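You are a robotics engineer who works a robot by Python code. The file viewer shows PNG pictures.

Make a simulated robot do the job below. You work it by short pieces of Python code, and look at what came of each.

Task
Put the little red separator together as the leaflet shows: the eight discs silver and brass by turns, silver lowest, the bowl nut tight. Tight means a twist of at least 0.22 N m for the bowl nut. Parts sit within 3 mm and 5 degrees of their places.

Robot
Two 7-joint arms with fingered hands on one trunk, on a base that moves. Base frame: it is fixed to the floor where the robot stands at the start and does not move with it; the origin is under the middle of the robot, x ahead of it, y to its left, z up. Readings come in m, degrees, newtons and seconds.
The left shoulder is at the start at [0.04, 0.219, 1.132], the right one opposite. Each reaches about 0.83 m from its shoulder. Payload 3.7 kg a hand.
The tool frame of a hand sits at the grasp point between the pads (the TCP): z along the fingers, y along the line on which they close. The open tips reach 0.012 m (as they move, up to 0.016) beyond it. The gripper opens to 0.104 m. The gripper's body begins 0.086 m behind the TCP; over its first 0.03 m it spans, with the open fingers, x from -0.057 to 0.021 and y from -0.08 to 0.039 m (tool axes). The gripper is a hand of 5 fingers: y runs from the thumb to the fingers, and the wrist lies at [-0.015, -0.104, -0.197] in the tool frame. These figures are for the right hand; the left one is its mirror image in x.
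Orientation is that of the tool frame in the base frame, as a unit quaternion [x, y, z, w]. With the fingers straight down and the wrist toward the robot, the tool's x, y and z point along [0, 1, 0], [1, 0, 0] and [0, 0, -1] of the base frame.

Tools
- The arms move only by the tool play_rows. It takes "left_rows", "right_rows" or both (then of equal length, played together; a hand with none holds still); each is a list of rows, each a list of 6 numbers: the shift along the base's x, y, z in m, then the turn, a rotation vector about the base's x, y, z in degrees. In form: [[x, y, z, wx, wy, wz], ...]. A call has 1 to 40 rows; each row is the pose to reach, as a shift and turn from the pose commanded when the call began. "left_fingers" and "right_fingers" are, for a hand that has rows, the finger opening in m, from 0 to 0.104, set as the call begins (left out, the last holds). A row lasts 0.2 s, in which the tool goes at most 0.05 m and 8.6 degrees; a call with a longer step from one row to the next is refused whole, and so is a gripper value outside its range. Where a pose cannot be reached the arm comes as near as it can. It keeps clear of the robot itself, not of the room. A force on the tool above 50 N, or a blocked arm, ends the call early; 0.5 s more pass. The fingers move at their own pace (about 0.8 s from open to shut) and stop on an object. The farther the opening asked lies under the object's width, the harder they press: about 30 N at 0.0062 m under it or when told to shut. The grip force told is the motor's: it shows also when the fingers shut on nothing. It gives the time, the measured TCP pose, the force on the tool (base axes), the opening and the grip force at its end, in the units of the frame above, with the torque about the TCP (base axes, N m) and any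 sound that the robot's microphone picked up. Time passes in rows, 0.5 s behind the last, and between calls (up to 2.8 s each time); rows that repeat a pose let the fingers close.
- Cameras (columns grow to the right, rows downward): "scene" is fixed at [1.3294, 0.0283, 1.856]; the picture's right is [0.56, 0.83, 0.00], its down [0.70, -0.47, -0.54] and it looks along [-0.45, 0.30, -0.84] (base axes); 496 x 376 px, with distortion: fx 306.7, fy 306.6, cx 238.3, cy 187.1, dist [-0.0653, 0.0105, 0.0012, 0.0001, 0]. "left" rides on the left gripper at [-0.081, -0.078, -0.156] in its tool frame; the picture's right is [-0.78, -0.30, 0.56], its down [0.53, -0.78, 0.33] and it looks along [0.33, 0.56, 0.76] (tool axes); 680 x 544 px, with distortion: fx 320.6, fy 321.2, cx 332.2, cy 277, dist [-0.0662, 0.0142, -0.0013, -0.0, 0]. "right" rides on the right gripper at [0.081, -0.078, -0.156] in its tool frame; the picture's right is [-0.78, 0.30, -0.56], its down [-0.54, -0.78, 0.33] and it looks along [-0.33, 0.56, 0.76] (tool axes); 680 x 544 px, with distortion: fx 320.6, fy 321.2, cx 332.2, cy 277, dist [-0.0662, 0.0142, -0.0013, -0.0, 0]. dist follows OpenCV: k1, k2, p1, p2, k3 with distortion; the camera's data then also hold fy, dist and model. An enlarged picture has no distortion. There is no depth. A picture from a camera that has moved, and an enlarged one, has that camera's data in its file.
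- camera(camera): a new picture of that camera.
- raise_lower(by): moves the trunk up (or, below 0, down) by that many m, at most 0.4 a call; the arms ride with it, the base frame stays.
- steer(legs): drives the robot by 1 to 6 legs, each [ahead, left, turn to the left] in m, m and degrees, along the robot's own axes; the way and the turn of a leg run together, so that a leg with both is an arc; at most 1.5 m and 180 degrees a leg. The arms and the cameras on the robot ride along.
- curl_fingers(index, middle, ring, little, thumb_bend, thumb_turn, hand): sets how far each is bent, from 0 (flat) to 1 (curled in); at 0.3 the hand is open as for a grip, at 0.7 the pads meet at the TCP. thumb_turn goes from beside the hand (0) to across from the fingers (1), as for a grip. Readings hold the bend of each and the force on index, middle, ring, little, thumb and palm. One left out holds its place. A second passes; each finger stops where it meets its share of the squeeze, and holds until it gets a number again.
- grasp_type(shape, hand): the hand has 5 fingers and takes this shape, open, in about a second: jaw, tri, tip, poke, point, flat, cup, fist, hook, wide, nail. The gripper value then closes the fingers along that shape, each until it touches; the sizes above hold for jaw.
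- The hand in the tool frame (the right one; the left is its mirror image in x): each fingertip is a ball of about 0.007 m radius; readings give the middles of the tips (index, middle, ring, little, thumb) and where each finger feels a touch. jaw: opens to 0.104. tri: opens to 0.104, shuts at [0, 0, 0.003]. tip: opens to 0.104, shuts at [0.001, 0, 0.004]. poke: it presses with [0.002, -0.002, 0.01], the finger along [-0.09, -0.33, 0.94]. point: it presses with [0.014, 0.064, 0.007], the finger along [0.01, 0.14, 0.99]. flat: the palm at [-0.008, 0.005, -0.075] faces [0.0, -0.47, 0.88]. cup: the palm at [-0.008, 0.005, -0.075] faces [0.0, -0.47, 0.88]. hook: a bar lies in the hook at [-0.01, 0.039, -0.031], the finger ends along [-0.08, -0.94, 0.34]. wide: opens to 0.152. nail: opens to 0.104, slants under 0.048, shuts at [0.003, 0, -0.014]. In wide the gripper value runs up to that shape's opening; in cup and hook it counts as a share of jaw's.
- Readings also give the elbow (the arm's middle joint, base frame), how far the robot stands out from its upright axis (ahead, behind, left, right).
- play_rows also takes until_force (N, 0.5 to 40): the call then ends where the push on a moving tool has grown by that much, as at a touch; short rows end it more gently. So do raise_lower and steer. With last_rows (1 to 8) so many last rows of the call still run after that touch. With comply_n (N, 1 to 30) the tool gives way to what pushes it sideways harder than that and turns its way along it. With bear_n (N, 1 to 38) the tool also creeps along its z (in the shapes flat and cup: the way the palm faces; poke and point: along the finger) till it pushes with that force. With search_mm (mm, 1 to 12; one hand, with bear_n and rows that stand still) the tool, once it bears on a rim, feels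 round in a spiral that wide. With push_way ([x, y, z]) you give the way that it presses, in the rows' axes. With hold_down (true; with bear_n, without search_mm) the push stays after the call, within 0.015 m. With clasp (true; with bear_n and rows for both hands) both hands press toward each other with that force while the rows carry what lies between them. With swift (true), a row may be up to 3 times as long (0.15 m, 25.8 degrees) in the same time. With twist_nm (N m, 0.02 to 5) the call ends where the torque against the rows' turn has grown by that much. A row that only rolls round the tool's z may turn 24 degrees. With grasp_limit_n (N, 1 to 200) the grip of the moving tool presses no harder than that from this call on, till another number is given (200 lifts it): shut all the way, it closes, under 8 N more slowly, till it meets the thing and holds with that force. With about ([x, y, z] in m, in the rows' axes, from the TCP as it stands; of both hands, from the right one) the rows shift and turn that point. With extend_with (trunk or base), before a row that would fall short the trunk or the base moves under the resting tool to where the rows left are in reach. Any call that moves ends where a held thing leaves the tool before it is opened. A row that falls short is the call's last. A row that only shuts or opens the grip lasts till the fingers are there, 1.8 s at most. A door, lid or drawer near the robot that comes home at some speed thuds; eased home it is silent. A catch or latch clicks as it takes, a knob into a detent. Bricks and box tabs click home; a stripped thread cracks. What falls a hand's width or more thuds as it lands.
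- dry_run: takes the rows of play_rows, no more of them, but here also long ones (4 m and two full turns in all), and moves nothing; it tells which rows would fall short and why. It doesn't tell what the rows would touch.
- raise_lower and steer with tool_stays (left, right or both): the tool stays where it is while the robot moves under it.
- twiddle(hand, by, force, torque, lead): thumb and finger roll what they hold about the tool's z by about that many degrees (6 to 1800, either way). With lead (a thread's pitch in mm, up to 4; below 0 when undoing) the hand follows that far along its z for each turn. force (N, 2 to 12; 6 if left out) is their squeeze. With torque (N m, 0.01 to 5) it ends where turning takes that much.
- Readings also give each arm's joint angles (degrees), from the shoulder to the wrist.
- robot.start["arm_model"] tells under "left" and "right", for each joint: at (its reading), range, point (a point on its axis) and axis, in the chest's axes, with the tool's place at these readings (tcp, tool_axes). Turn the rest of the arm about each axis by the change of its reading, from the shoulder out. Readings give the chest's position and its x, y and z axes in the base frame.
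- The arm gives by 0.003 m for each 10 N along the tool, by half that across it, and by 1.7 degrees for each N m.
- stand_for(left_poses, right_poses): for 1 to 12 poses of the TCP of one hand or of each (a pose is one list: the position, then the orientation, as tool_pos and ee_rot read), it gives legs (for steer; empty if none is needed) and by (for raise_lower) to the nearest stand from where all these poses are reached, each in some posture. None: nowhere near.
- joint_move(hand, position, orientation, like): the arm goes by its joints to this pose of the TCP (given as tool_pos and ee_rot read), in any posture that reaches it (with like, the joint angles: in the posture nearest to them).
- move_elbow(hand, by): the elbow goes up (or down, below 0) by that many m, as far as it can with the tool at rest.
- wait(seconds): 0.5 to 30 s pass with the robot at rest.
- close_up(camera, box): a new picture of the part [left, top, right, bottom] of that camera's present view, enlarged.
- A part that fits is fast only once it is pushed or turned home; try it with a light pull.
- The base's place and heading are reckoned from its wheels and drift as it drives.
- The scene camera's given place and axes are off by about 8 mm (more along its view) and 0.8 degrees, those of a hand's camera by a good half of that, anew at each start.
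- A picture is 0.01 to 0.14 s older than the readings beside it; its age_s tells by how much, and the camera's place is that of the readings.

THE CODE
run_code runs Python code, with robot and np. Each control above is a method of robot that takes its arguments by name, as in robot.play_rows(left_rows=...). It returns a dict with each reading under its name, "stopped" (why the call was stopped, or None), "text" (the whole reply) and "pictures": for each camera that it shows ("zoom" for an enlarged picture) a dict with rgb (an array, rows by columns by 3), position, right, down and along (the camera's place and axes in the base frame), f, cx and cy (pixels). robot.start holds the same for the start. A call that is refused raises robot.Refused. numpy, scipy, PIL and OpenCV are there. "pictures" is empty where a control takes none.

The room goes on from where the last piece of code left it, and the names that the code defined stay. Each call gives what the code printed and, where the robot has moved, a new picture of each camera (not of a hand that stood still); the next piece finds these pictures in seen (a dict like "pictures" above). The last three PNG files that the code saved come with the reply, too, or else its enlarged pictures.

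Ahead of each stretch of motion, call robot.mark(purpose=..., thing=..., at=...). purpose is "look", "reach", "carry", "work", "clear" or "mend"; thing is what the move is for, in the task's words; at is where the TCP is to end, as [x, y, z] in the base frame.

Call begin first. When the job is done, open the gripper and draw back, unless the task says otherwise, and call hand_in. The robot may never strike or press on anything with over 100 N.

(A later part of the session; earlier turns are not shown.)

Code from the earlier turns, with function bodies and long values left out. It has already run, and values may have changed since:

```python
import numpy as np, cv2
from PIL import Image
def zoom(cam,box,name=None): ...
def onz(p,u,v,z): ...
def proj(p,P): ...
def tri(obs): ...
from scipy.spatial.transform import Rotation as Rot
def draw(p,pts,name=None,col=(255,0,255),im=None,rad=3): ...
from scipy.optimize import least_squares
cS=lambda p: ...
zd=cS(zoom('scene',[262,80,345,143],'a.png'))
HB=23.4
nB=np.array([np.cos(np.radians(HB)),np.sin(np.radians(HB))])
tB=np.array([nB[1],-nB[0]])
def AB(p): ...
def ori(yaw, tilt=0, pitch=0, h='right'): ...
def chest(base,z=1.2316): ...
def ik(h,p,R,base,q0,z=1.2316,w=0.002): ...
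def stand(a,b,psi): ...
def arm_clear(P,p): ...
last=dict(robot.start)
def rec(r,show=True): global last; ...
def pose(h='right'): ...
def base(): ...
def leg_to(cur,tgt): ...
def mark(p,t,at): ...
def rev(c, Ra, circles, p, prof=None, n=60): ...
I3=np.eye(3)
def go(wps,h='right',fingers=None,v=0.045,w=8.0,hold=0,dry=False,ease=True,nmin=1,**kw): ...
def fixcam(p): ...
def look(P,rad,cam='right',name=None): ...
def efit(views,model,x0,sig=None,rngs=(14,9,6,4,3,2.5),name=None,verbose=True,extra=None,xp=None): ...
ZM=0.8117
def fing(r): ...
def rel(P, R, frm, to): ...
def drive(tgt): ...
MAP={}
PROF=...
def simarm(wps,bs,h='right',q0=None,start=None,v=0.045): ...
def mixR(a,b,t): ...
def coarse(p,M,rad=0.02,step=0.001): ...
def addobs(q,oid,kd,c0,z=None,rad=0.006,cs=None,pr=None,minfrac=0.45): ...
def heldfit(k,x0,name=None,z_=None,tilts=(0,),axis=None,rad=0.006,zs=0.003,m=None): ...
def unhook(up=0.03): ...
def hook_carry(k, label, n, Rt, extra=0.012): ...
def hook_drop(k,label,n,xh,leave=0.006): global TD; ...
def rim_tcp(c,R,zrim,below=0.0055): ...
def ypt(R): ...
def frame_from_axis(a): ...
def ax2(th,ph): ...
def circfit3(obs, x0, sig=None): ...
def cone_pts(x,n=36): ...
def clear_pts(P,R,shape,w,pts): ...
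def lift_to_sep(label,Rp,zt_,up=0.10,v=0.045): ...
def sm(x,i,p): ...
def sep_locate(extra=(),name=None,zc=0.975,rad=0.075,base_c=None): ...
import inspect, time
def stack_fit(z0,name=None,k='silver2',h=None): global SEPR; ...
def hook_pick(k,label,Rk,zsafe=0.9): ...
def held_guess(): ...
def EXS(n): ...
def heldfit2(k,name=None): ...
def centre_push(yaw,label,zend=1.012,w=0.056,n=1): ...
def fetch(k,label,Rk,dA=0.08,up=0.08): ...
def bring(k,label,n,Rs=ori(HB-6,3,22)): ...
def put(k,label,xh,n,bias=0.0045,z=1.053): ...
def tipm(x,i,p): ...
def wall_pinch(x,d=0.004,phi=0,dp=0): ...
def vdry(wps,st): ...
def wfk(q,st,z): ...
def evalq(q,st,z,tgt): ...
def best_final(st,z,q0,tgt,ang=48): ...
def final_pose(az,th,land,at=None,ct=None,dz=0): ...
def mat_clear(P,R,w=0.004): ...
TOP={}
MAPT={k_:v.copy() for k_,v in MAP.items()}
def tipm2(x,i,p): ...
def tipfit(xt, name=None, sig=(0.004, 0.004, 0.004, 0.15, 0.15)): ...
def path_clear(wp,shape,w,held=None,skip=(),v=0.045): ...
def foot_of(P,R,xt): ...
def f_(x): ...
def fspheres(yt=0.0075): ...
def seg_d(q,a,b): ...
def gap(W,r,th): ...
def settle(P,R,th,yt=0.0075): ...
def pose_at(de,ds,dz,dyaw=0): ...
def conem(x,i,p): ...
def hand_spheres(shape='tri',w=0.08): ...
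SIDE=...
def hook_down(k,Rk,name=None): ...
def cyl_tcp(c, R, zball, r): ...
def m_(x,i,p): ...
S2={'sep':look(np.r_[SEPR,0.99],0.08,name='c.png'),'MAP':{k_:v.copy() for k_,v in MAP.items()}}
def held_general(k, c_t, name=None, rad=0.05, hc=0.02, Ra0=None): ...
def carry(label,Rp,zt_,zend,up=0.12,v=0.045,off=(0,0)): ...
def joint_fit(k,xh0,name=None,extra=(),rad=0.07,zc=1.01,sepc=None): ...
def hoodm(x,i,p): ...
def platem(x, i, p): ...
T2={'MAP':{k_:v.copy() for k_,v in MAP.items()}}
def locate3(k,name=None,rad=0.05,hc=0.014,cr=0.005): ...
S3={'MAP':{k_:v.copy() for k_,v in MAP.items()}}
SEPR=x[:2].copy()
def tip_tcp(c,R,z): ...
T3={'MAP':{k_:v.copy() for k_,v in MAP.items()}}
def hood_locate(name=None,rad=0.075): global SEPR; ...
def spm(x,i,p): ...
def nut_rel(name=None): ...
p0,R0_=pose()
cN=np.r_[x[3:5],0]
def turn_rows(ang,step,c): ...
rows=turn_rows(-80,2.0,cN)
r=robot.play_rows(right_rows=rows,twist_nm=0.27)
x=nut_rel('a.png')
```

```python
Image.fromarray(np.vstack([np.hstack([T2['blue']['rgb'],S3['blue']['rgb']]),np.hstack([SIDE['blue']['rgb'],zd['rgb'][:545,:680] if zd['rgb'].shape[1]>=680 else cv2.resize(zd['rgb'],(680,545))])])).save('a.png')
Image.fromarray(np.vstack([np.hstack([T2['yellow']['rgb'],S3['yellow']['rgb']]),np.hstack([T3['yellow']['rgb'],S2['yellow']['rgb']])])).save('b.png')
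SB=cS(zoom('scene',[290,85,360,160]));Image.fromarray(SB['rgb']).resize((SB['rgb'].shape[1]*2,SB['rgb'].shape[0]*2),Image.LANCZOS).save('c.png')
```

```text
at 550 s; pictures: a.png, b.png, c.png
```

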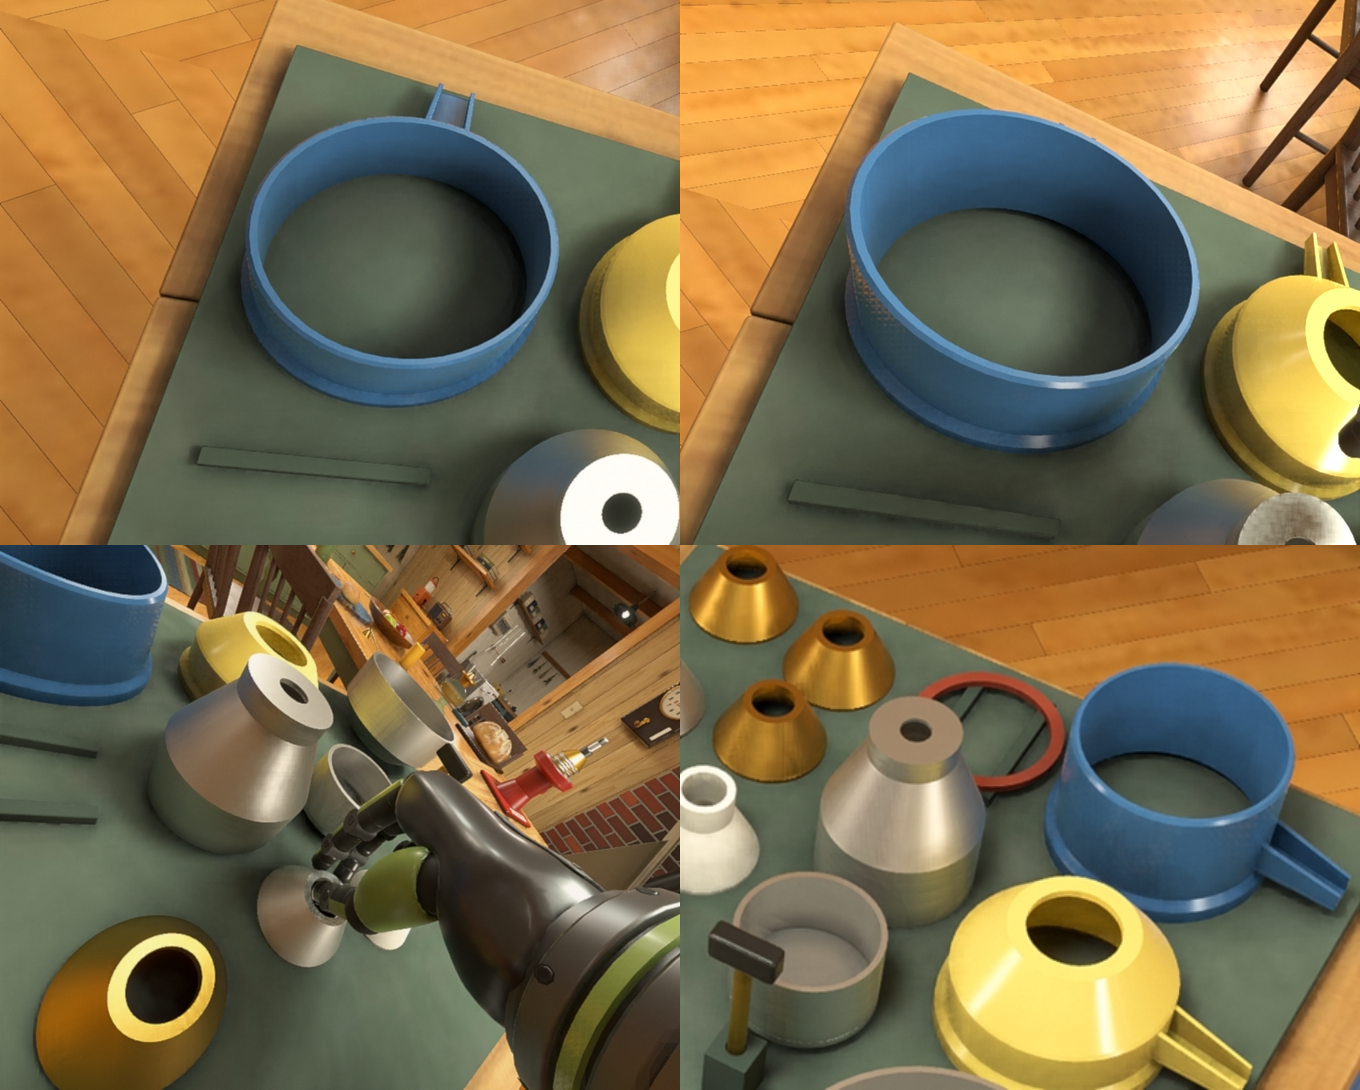

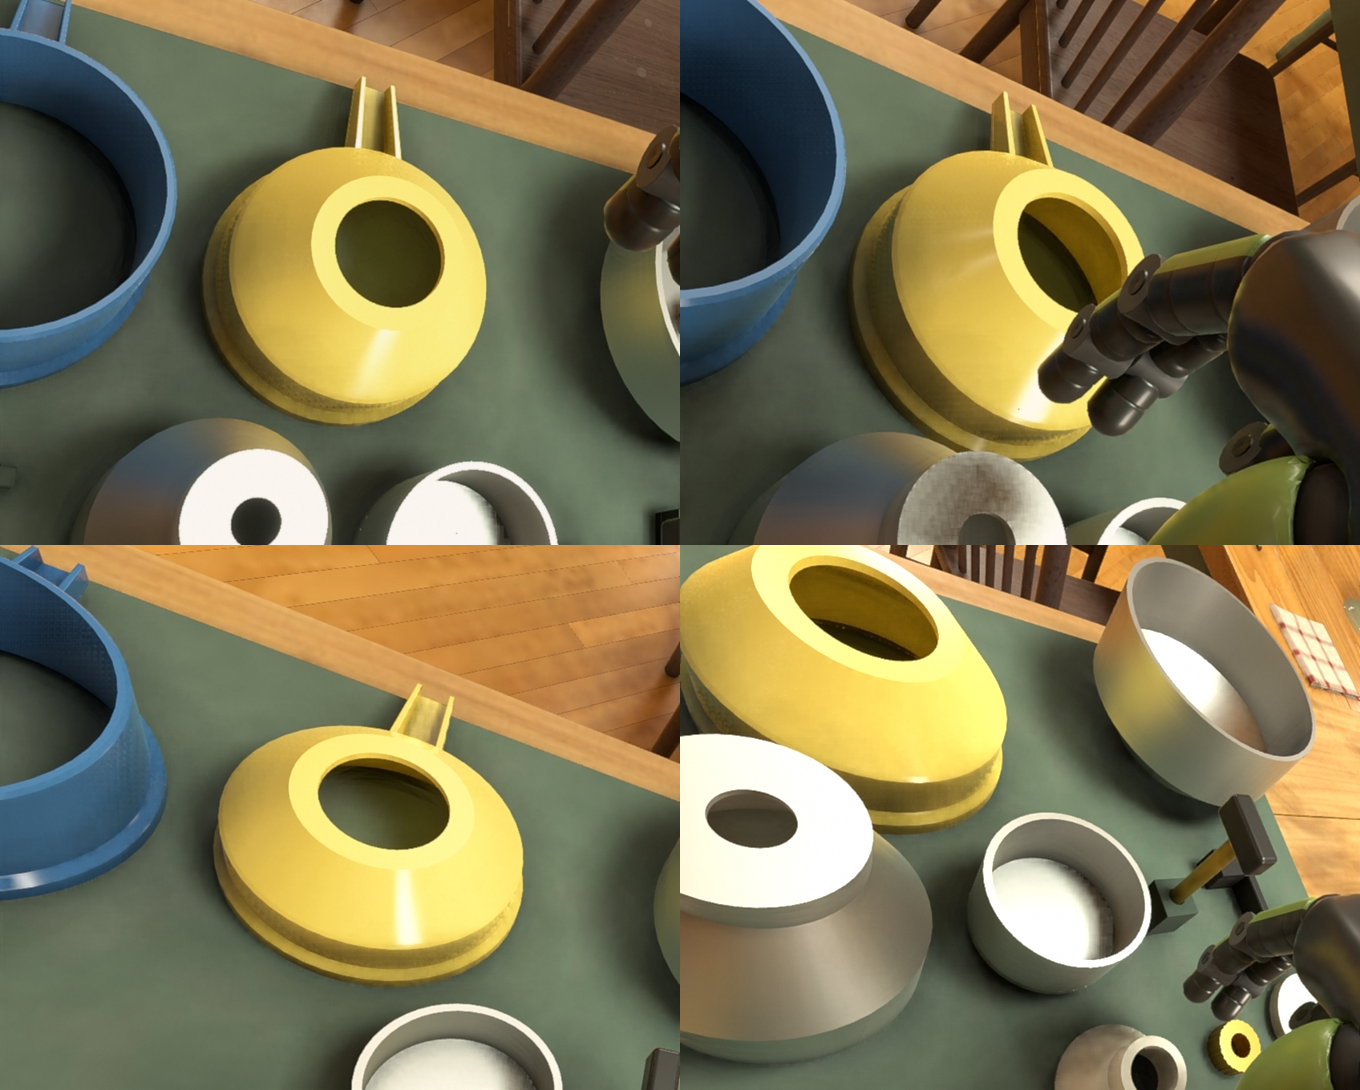

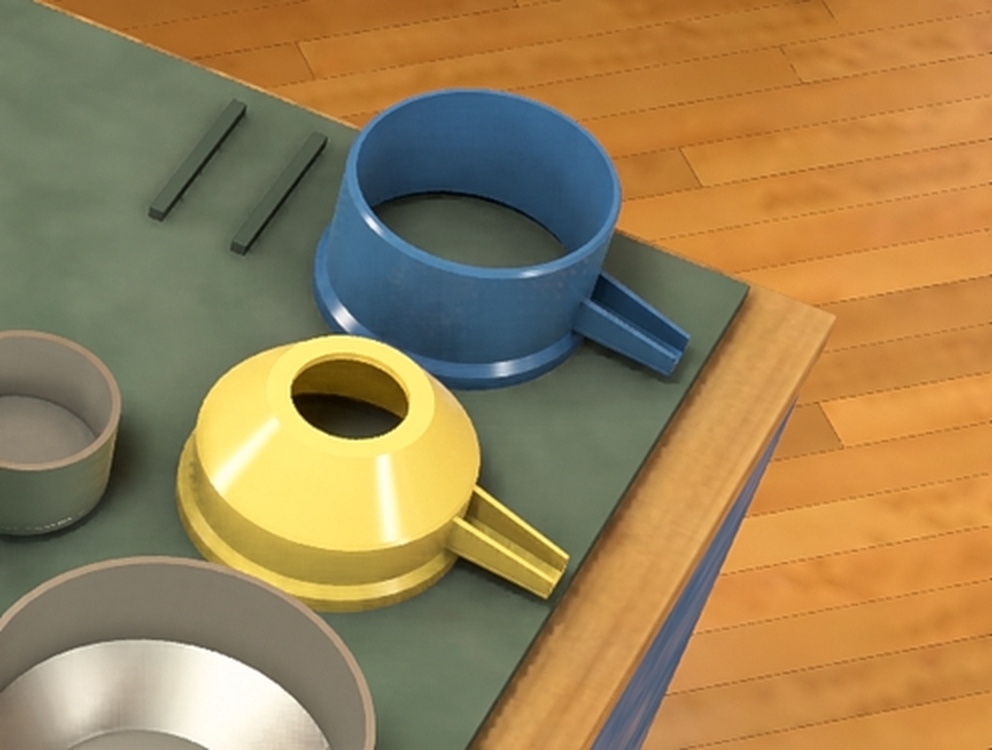

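```python
def grid(name,n=2):
    im=np.array(Image.open(name));w_=im.shape[1]
    if w_>1400: 
        k_=int(np.ceil(w_/680/2))*680;im=np.pad(im,((0,0),(0,2*k_-w_),(0,0)));Image.fromarray(np.vstack([im[:,:k_],im[:,k_:]])).save(name)
vb=[T2['blue'],S3['blue'],TOP['blue'],SIDE['blue']];cb=[T2['MAP']['blue'],S3['MAP']['blue'],MAPT['blue'],SIDE['MAP']['blue']]
def bluem(x,i,p):
    ro,ri,H,rf,hf=x[:5];c=np.r_[x[5+2*i:7+2*i],ZM];pr=[(rf-.0003,0),(rf-.0003,hf),(ro-.0003,hf+.004),(ro-.0003,H-.0003)]
    return rev(c,I3,[(ro,H,'all'),(ri,H,'all'),(rf,0.0003,'near'),(rf,hf,'near')],p,pr,n=64)
x0=np.r_[.061,.058,.067,.065,.006,np.ravel(cb)]
for i,p in enumerate(vb): x0[5+2*i:7+2*i]+=coarse(p,bluem(x0,i,p),0.016,0.001)
xB,st=efit(vb,bluem,x0,rngs=(14,9,6,4,3,2.5),name='a.png');grid('a.png')
vy=[T2['yellow'],S3['yellow'],T3['yellow'],TOP['yellow']];cy=[T2['MAP']['yellow'],S3['MAP']['yellow'],T3['MAP']['yellow'],MAPT['yellow']]
def yelm(x,i,p):
    rf,rw,hw,rt,H,rh=x[:6];c=np.r_[x[6+2*i:8+2*i],ZM];pr=[(rf-.0003,0),(rf-.0003,.006),(rw-.0003,.01),(rw-.0003,hw),(rt-.0003,H-.0003)]
    return rev(c,I3,[(rf,0.0003,'near'),(rw,hw,'vis'),(rt,H,'all'),(rh,H,'all')],p,pr,n=64)
x0=np.r_[.065,.061,.034,.034,.064,.0255,np.ravel(cy)]
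for i,p in enumerate(vy): x0[6+2*i:8+2*i]+=coarse(p,yelm(x0,i,p),0.016,0.001)
xY,st=efit(vy,yelm,x0,rngs=(20,14,9,6,4,3,2.5),name='b.png');grid('b.png')
```

```text
fit [0.059  0.059  0.0678 0.0672 0.0077 0.6531 0.9407 0.653  0.9399 0.6616 0.9354 0.666  0.9328] [(111, 172, 0.47), (104, 174, 0.56), (105, 170, 0.48), (69, 180, 0.34)]
fit [0.0665 0.0627 0.0298 0.0364 0.0604 0.0259 0.7218 0.801  0.7237 0.8001 0.7258 0.8036 0.7281 0.7959] [(192, 217, 0.32), (155, 204, 0.44), (210, 219, 0.26), (190, 207, 0.3)]
at 550 s; pictures: a.png, b.png
```

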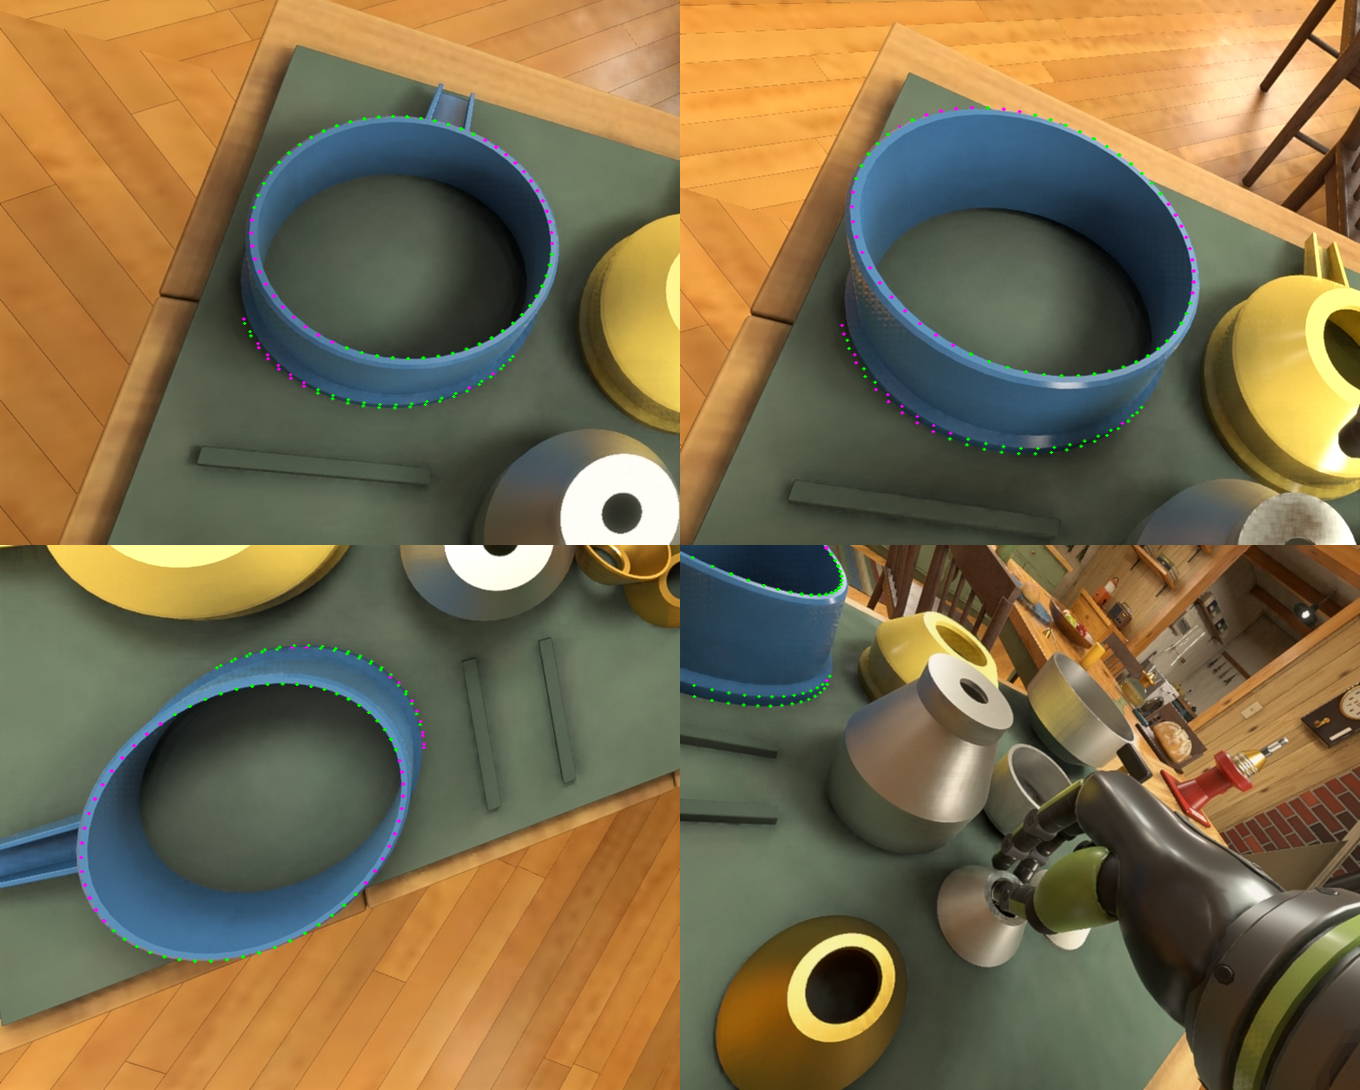

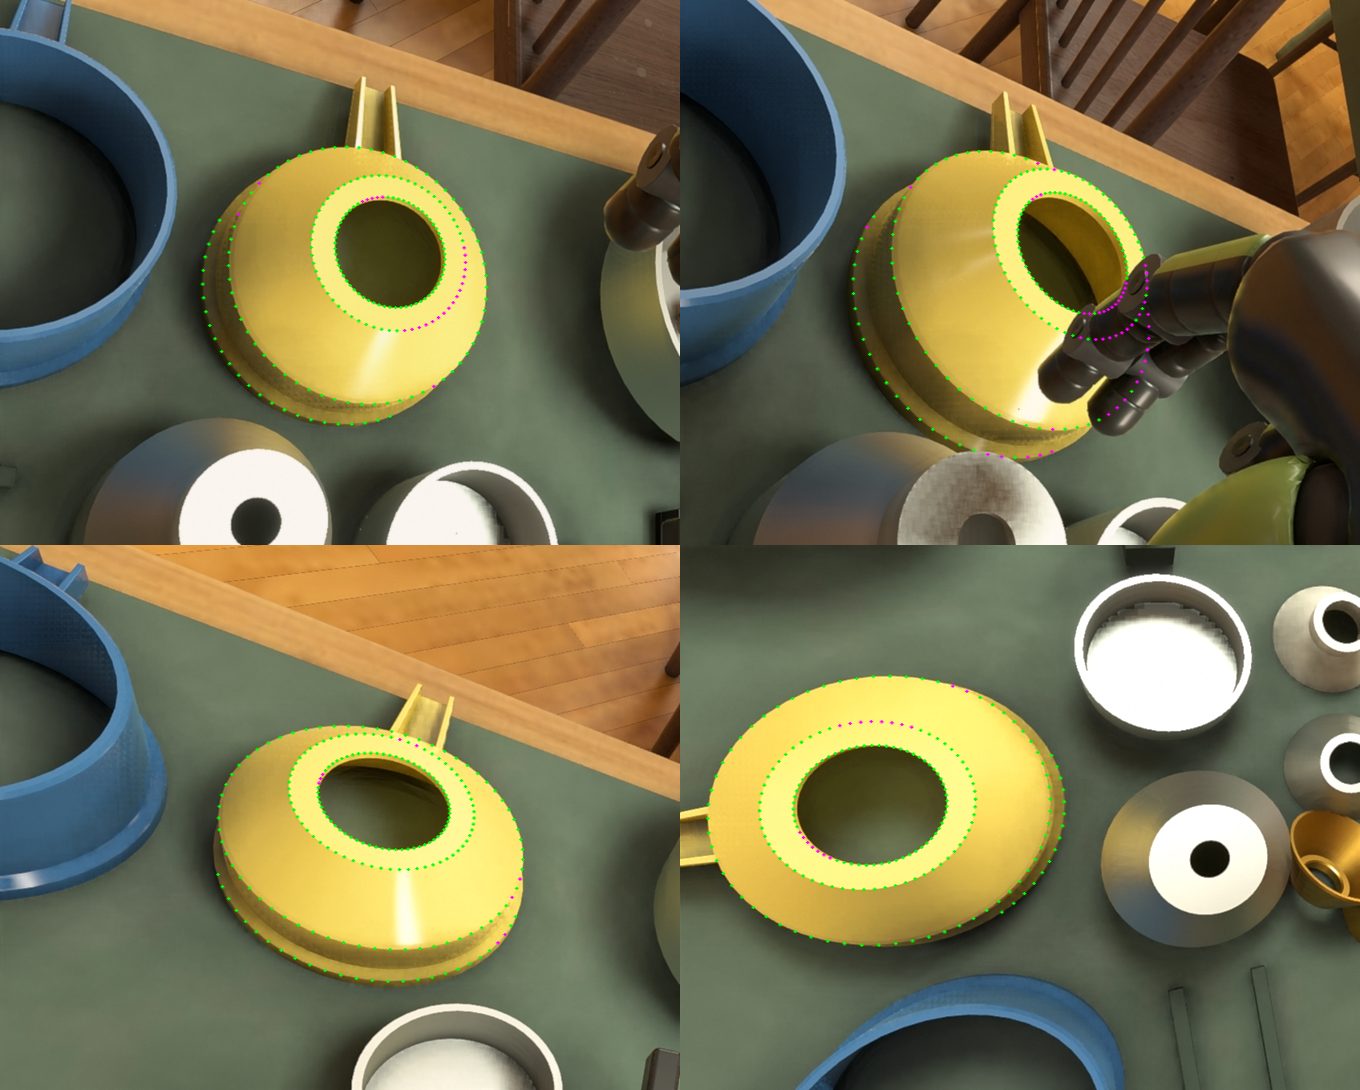

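```python
x0=np.r_[.0615,.0585,.0672,.0665,.0065,xB[5:]]
def bluem(x,i,p):
    ro,ri,H,rf,hf=x[:5];c=np.r_[x[5+2*i:7+2*i],ZM]
    return rev(c,I3,[(ro,H,'far'),(ri,H,'all'),(rf,0.0003,'near')],p,None,n=64)
for i,p in enumerate(vb): x0[5+2*i:7+2*i]+=coarse(p,bluem(x0,i,p),0.004,0.0004)
xB,st=efit(vb,bluem,x0,sig=[1,1,1,.0003,1]+[1]*8,rngs=(4,3,3,2.5),name='a.png');grid('a.png')
def shiftv(p,d): q=dict(p);q['position']=np.array(p['position'])-np.r_[d,ZM];return q
Y=[shiftv(p,xY[6+2*i:8+2*i]) for i,p in enumerate(vy)];Bv=[shiftv(p,xB[5+2*i:7+2*i]) for i,p in enumerate(vb)]
a,e1=tri([(Y[0],363,77),(Y[1],327,92),(Y[2],419,140)]);b,e2=tri([(Y[0],393,86),(Y[1],353,106),(Y[2],451,153)]);m=(a+b)/2
print('yellow tip',a,b,e1,e2,'r',np.hypot(*m[:2]),'az',np.degrees(np.arctan2(m[1],m[0])),'w',np.linalg.norm(a-b))
for h_ in(0.016,0.020,0.024):
    a=onz(Bv[0],441,85,h_);b=onz(Bv[0],473,93,h_);m=(a+b)/2;print(h_,'blue r',np.hypot(*m[:2]),'az',np.degrees(np.arctan2(m[1],m[0])),np.linalg.norm(a-b))
Image.fromarray(np.hstack([cv2.resize(T2['blue']['rgb'][60:160,400:500],(600,600),interpolation=cv2.INTER_CUBIC),cv2.resize(T2['yellow']['rgb'][65:175,320:430],(600,600),interpolation=cv2.INTER_CUBIC)])).save('b.png')
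```

```text
fit [0.0614 0.0588 0.0681 0.0665 0.0065 0.6515 0.9406 0.6519 0.9398 0.6617 0.9354 0.6653 0.9323] [(61, 125, 0.58), (66, 126, 0.54), (67, 124, 0.59), (42, 127, 0.35)]
yellow tip [0.0967 0.0514 0.0154] [0.1038 0.0369 0.0141] [0.0005, 0.0005, 0.0005] [0.0004, 0.0002, 0.0004] r 0.10953036351278432 az 23.777670540290128 w 0.01617035363881897
0.016 blue r 0.11134596705392025 az 22.827427251313246 0.015989173346000276
0.02 blue r 0.10899715283905875 az 22.812204978035417 0.015852563125510585
0.024 blue r 0.10664834665667065 az 22.796312197755086 0.01571595290502085
at 550 s; pictures: a.png, b.png
```

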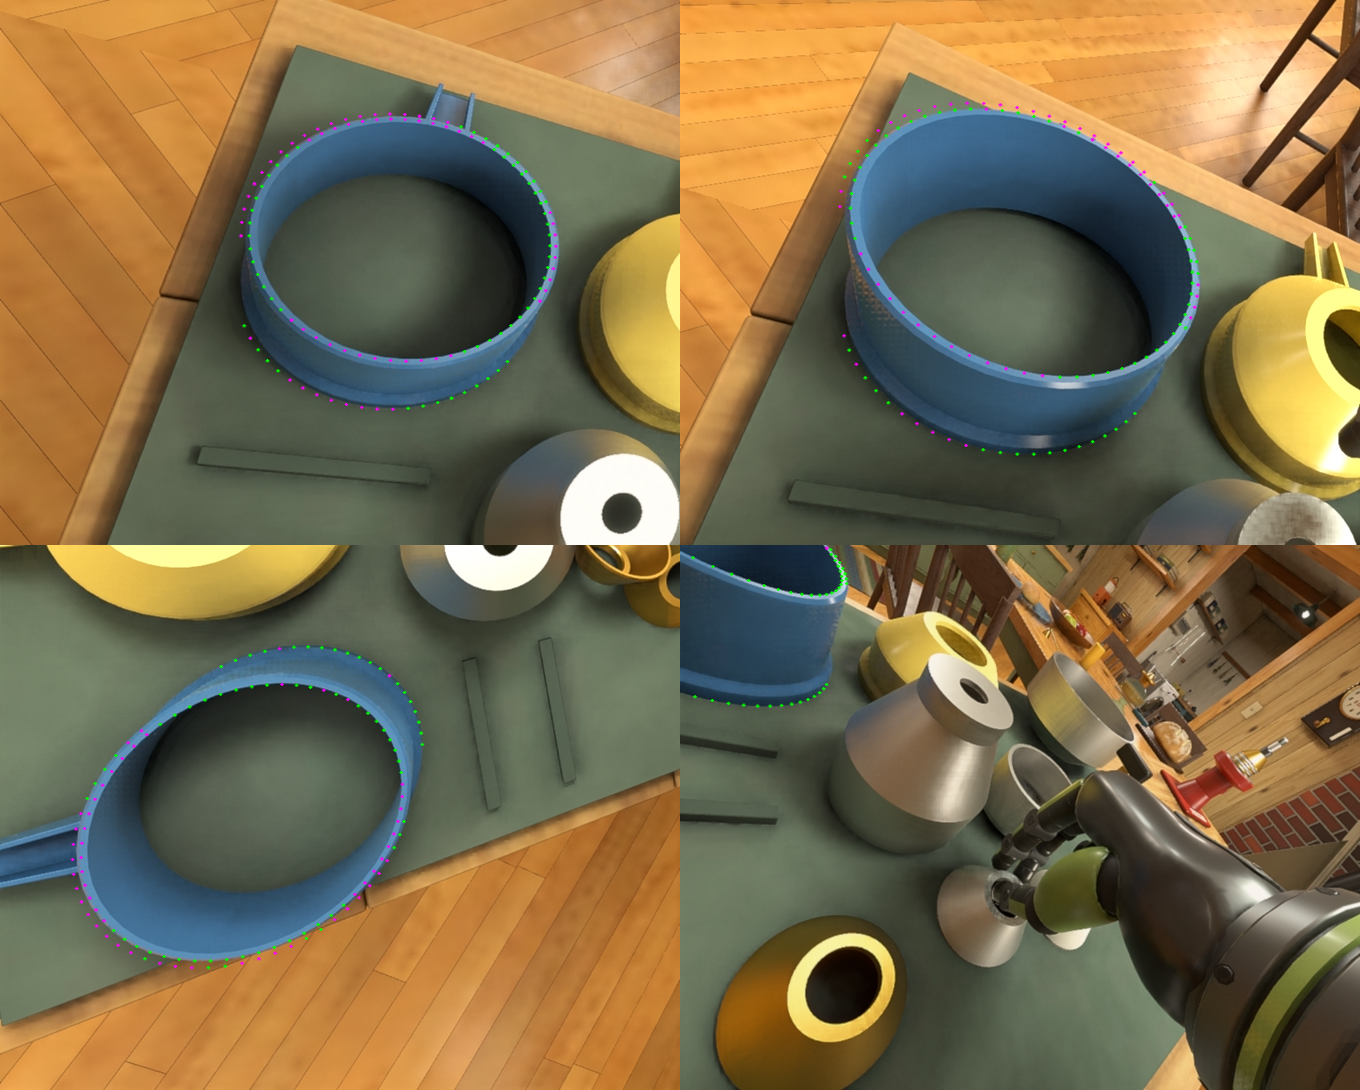

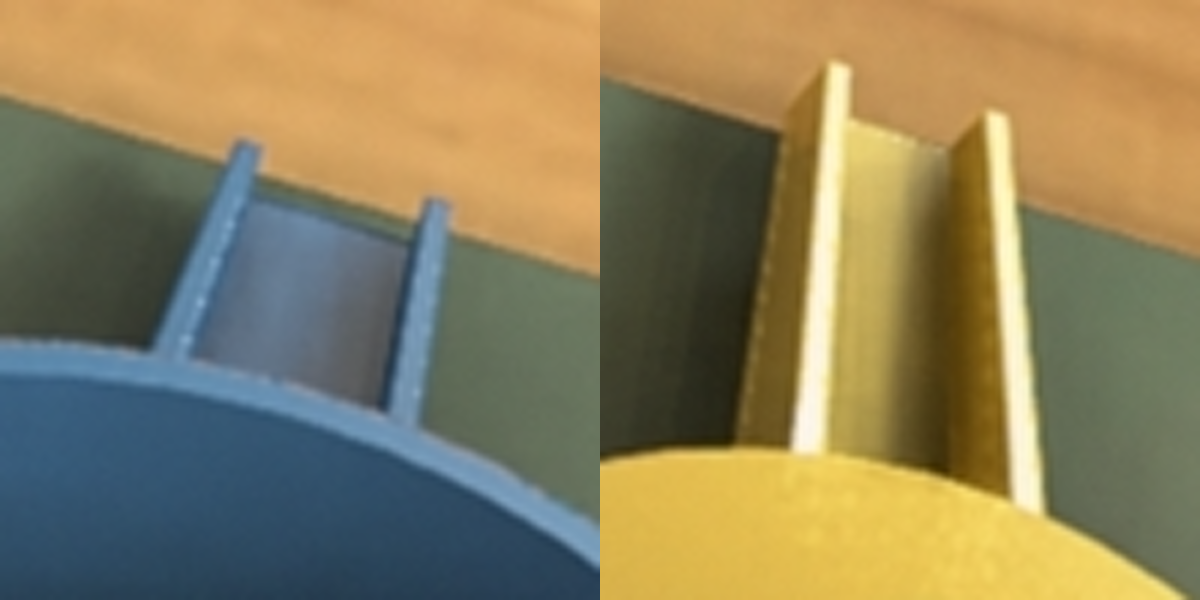

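```python
def bluemask(p):
    a=p['rgb'].astype(float);return (a[...,2]-0.5*(a[...,0]+a[...,1])>0.12*a.max(2)+3)
from scipy.ndimage import distance_transform_edt,map_coordinates,binary_fill_holes,binary_closing
def sdf(m): return distance_transform_edt(~m)-distance_transform_edt(m)+np.where(m,.5,-.5)
SD=[(sdf(binary_fill_holes(bluemask(p))),sdf(bluemask(p))) for p in vb[:3]]
def res_b(x,show=False):
    r=[];ims=[]
    for i,p in enumerate(vb[:3]):
        c=np.r_[x[5+2*i:7+2*i],ZM];cam=np.array(p['position'])-c;ph=np.arctan2(cam[1],cam[0]);im=p['rgb'].copy()
        for rad,h_,a0,a1,s in[(x[0],x[2],120,240,0),(x[3],0.0,-60,60,0),(x[1],x[2],-40,40,1)]:
            a=ph+np.radians(np.linspace(a0,a1,30));P=np.c_[np.cos(a)*rad,np.sin(a)*rad,0*a+h_]+c;uv=proj(p,P);r.append(map_coordinates(SD[i][s],uv[:,::-1].T,order=1,mode='nearest'))
            if show: draw(p,P,im=im,rad=1)
        ims.append(im)
    if show: Image.fromarray(np.hstack(ims[:2])).save('a.png')
    return np.concatenate(r)
s=least_squares(res_b,np.r_[.060,.058,.067,.066,0,xB[5:11]],loss='cauchy',x_scale=0.001);print(s.x,np.median(np.abs(s.fun)));res_b(s.x,True);xB2=s.x
```

```text
[0.0612 0.0569 0.0657 0.0657 0.1037 0.6525 0.9394 0.6526 0.9388 0.6616 0.9339] 0.3092205800580601
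at 550 s; pictures: a.png
```

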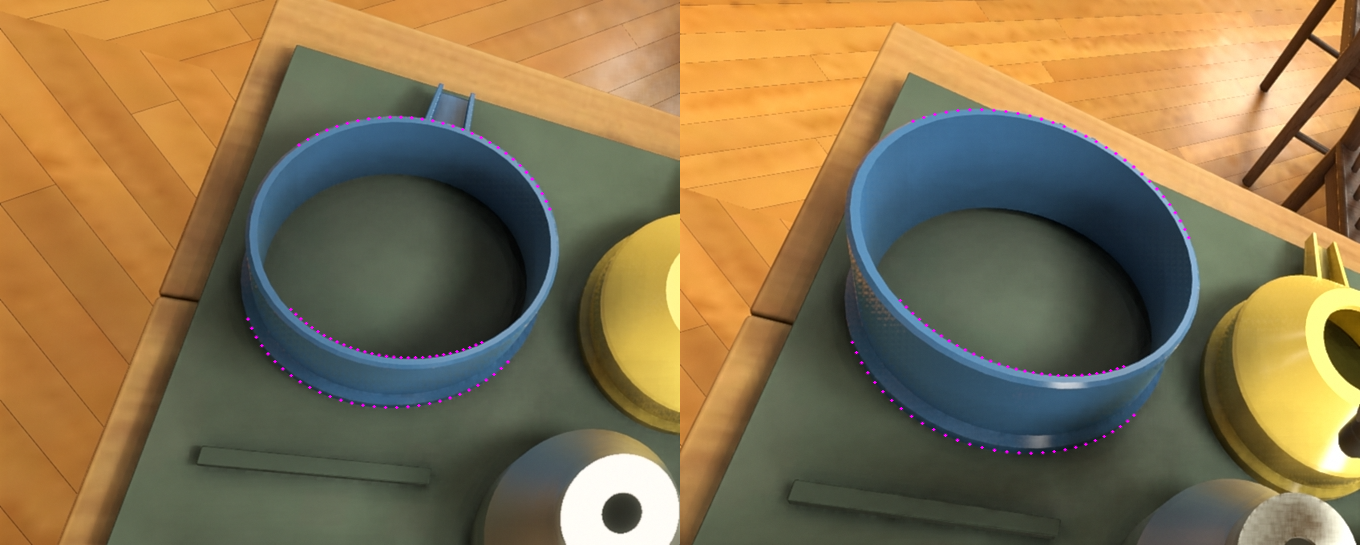

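```python
Lz=zoom('left',[270,220,420,470],'a.png');pL,RL=pose('left')
def tool_view(p,P,R):
    q=dict(p);q['position']=R.T@(np.array(p['position'])-P)
    for a in('right','down','along'):q[a]=R.T@np.array(p[a])
    return q
Lt=tool_view(Lz,pL,RL);tips=np.array(last['left_fingertips'])
im=draw(Lt,tips,rad=5)
g=np.array([[-0.0085,y,z] for y in np.arange(-.07,-.029,.01) for z in np.arange(-.06,.011,.01)]);draw(Lt,g,im=im,col=(0,255,255),rad=2)
for y,z in[(-.07,0.01),(-.03,0.01),(-.03,-.06),(-.05,-.02)]:
    u,v=proj(Lt,[-0.0085,y,z])[0];cv2.putText(im,'%d,%d'%(y*1000,z*1000),(int(u),int(v)),0,0.45,(255,255,255),1)
Image.fromarray(im).save('a.png');print(im.shape)
```

```text
(545, 680, 3)
at 550 s; pictures: a.png
```

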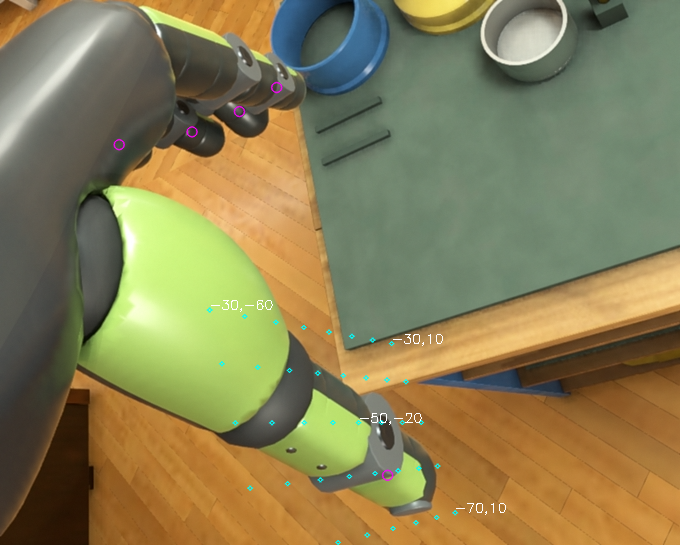

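```python
MAP['blue']=MAP['blue']+(xB2[5:7]-T2['MAP']['blue']);MAP['yellow']=MAP['yellow']+(xY[6:8]-T2['MAP']['yellow'])
PROF['yellow']=[(0.0665,0),(0.0665,0.007),(0.0627,0.011),(0.0627,0.030),(0.0364,0.0604)];PROF['blue']=[(0.0663,0),(0.0663,0.007),(0.0615,0.012),(0.0615,0.066)]
print(AB(MAP['blue']),AB(MAP['yellow']),AB(SEPR))
def yaw_range(P,st,z,pitch,y0,q0):
    out=[]
    for sgn in(-1,1):
        q=q0.copy();ok=None
        for y in np.arange(0,200,8)*sgn+y0:
            q,e,J=ik('right',P,ori(y,0,pitch),st,q,z=z,w=0.004)
            c,Rc=chest(st,z);Jl=(J-c)@Rc
            if e>0.15 or q[3]<22 or abs(q[4])>161 or abs(q[5])>113 or q[1]<-12: break
            ok=y
        out.append(ok)
    return out
qn=np.array([100,25,-115,75,-115,75,-90.]);t0=time.time()
for psi in(10,30,50):
    print('pick psi',psi,[(a_,yaw_range(np.r_[MAP['yellow'],0.84],stand(a_,0.27,psi),1.218,8,HB+psi-40,qn)) for a_ in(-0.5,-0.6,-0.7)])
for psi in(10,30,50,70):
    print('place psi',psi,[(a_,yaw_range(np.r_[SEPR,1.03],stand(a_,0.27,psi),1.218,8,HB+psi-30,qn)) for a_ in(0.12,0.27,0.42)])
print(time.time()-t0)
```

```text
[-0.5994  0.9759] [-0.4448  0.9841] [0.3685 0.9794]
pick psi 10 [(-0.5, [np.float64(-14.600000000000001), np.float64(49.4)]), (-0.6, [np.float64(-30.6), np.float64(41.4)]), (-0.7, [np.float64(-38.6), np.float64(33.4)])]
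pick psi 30 [(-0.5, [np.float64(-50.6), np.float64(85.4)]), (-0.6, [np.float64(-58.6), np.float64(69.4)]), (-0.7, [np.float64(-66.6), np.float64(37.4)])]
pick psi 50 [(-0.5, [np.float64(-78.6), np.float64(65.4)]), (-0.6, [np.float64(-94.6), np.float64(57.400000000000006)]), (-0.7, [np.float64(-94.6), np.float64(97.4)])]
place psi 10 [(0.12, [np.float64(-52.6), np.float64(43.4)]), (0.27, [np.float64(-36.6), np.float64(51.4)]), (0.42, [np.float64(-4.600000000000001), np.float64(59.4)])]
place psi 30 [(0.12, [np.float64(-80.6), np.float64(39.4)]), (0.27, [np.float64(-72.6), np.float64(55.4)]), (0.42, [np.float64(-40.6), np.float64(71.4)])]
place psi 50 [(0.12, [None, None]), (0.27, [np.float64(-36.599999999999994), np.float64(59.400000000000006)]), (0.42, [np.float64(-36.599999999999994), np.float64(67.4)])]
place psi 70 [(0.12, [np.float64(-112.6), np.float64(79.4)]), (0.27, [None, None]), (0.42, [np.float64(-16.599999999999994), np.float64(63.400000000000006)])]
14.737916469573975
at 550 s; pictures: none, as the robot has not moved
```

```python
def travel(st,Rg,Pxy,up,zc=1.135,fingers=None,chk=True):
    p0,R0_=pose();Ph,Rh=rel([*Pxy,zc],Rg,st,base())
    wp=[(p0+[0,0,up],R0_),(np.r_[p0[:2]*0.75+Ph[:2]*0.25,max(zc,p0[2]+up)],mixR(R0_,Rh,.25)),(Ph,Rh)]
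    assert go(wp,dry=True);simarm(wp,base())
    r=go(wp,fingers=fingers);assert not r['stopped']
    r=drive(st);assert not r['stopped']
k='blue';label='blue spout ring';stB=stand(-0.74,0.27,25);Rk=ori(-44,0,4)
p0,R0_=rel(*pose(),base(),stB)
print(vdry([(p0+[0,0,.05],R0_),(np.r_[MAP[k],1.135],Rk),(np.r_[MAP[k],0.865],Rk),(np.r_[MAP[k],1.0],Rk),(np.r_[MAP[k],1.15],Rk)],stB))
stS=stand(0.22,0.27,25);Pp,Rp=rel(np.r_[SEPR,1.15],ori(37.5,0,4),stS,stB);Pq,Rq_=rel(np.r_[SEPR,0.995],ori(37.5,0,4),stS,stB)
print(vdry([(p0+[0,0,.05],R0_),(np.r_[MAP[k],1.135],Rk),(np.r_[MAP[k],0.865],Rk),(np.r_[MAP[k],1.0],Rk),(Pp,Rp),(Pq,Rq_)],stB))
```

```text
every row is in reach
every row is in reach
at 550 s; pictures: scene
```

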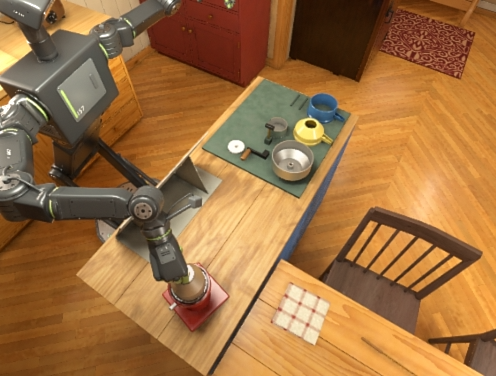

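```python
def leaf_dist(P):
    P=np.atleast_2d(P);a=P[:,:2]@tB;b=P[:,:2]@nB-0.005;z=P[:,2]
    d=np.array([0.757-0.61,1.068-0.80]);L=np.linalg.norm(d);d/=L
    s=np.clip((b-0.61)*d[0]+(z-0.8)*d[1],0,L);ac=np.clip(a,-0.068,0.378)
    return np.sqrt((a-ac)**2+(b-0.61-s*d[0])**2+(z-0.8-s*d[1])**2)
def leg_pts(cur,leg,n=12):
    out=[]
    for t in np.linspace(0,1,n+1):
        th=np.radians(leg[2])*t;V=np.eye(2) if abs(th)<1e-6 else np.array([[np.sin(th),np.cos(th)-1],[1-np.cos(th),np.sin(th)]])/th
        out.append(np.r_[np.array(cur[:2])+Rot.from_euler('z',cur[2],degrees=True).apply(np.r_[V@(np.array(leg[:2])*t),0])[:2],cur[2]+leg[2]*t])
    return np.array(out)
def legs_to(cur,tgt,bmax=0.278):
    for n in(1,2,3,4):
        w=[np.array(cur)+(np.array(tgt)-cur)*i/n for i in range(n+1)];w=[w[0]]+[np.r_[s[:2]-0.008*nB,s[2]] for s in w[1:-1]]+[w[-1]]
        legs=[leg_to(a,b) for a,b in zip(w[:-1],w[1:])];pts=np.vstack([leg_pts(a,l_) for a,l_ in zip(w[:-1],legs)])
        if (pts[:,:2]@nB).max()<=max(bmax,cur[:2]@nB+.002): return legs,pts
    raise Exception('bulge')
def arm_sweep(pts):
    # least distance of the right arm's axis to the leaflet while driving
    q=np.array(last['right_joint angles']);z=last['chest position'][2];m=9
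    for s in pts:
        P,R,J=wfk(q,s,z);m=min(m,arm_clear(J,P))
    return round(m,3)
def drive(tgt):
    legs,pts=legs_to(base(),tgt);a=arm_sweep(pts);print('legs',np.round(legs,3).tolist(),'arm-leaflet',a);assert a>0.065
    r=robot.steer(legs=legs);rec(r);return r
mark('clear','bowl nut',pose()[0]+[0,0,.05])
r=go([(pose()[0],None)],fingers=0.055);fing(r);print(r['right_moment'])
N1=look(np.r_[SEPR,1.05],0.036,name='c.png')
mark('reach',label,np.r_[MAP[k],0.865])
travel(stB,Rk,MAP[k],0.045)
r=robot.grasp_type(shape='wide',hand='right');rec(r);print(r['right_fingertips'],r['right_width'])
V=fixcam(robot.camera(camera='right')['pictures']['right']);TB=look(np.r_[MAP[k]+0.02*nB,ZM+.03],0.11,name='a.png')
Vt=tool_view(V,*pose());im=draw(Vt,np.array(last['right_fingertips']),rad=3)
g=np.array([[0.0085,y,z] for y in np.arange(-.09,-.029,.01) for z in np.arange(-.06,.001,.01)]+[[0.016,y,z] for y in np.arange(.04,.101,.01) for z in np.arange(-.06,.001,.01)]);draw(Vt,g,im=im,col=(0,255,255),rad=1)
Image.fromarray(im[150:544,180:500]).resize((800,985),Image.LANCZOS).save('b.png')
```

```text
t 551.9 stop: None | pos [1.0454 0.0505 1.0624] F [0.2 0.  0.1] w 0.0564 gf 0.1
   q [ 104.1   40.3 -107.6   66.7 -113.    75.3 -104.2] elbow AB [0.47  0.628] 1.274 base [0.2991, 0.0056, 33.1] chest z 1.2171
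[0.0, 0.0, 0.0, 0.0, 0.0, 0.0] [0.0005, 0.0353, 0.0042] [-0.0088, -0.0043, -0.048] [0.0002, -0.0364, 0.0026] None
[-0.03, 0.01, -0.02]
9 rows: every row is in reach
arm axis to leaflet 0.181 at 8 / 9 ik err 0.0 q end [ 111.   36. -110.   60. -111.  107.  -74.] elbow [0.45 0.63] 1.31
t 554.1 stop: None | pos [ 1.017  -0.0338  1.1347] F [-0.2 -0.3  0. ] w 0.056 gf 0.0
   q [ 111.2   37.6 -109.3   61.3 -111.6  107.4  -73. ] elbow AB [0.457 0.625] 1.3039 base [0.2991, 0.0055, 33.1] chest z 1.2171
legs [[0.05, 0.28, 5.1], [0.083, 0.272, 5.1], [0.114, 0.261, 5.1]] arm-leaflet 0.174
t 560.2 stop: None | pos [0.6549 0.9344 1.1348] F [ 0.9  0.5 -0.8] w 0.0561 gf 0.1
   q [ 111.2   37.6 -109.3   61.3 -111.6  107.4  -73.2] elbow AB [-0.5    0.693] 1.307 base [-0.0498, 0.7853, 48.2] chest z 1.2167
t 561.1 stop: None | pos [0.6547 0.9338 1.137 ] F [ 1.3 -0.1  0.2] w 0.1498 gf 0.0
   q [ 111.2   37.6 -109.3   61.3 -111.6  107.4  -73.2] elbow AB [-0.5    0.693] 1.307 base [-0.0497, 0.7852, 48.2] chest z 1.2165
[[0.0057, 0.082, -0.0145], [-0.0107, 0.0784, -0.0091], [-0.0284, 0.076, -0.0133], [-0.0453, 0.0682, -0.0279], [0.0005, -0.0838, -0.0137]] 0.1498
at 561 s; pictures: scene, right, left, c.png, a.png, b.png
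```

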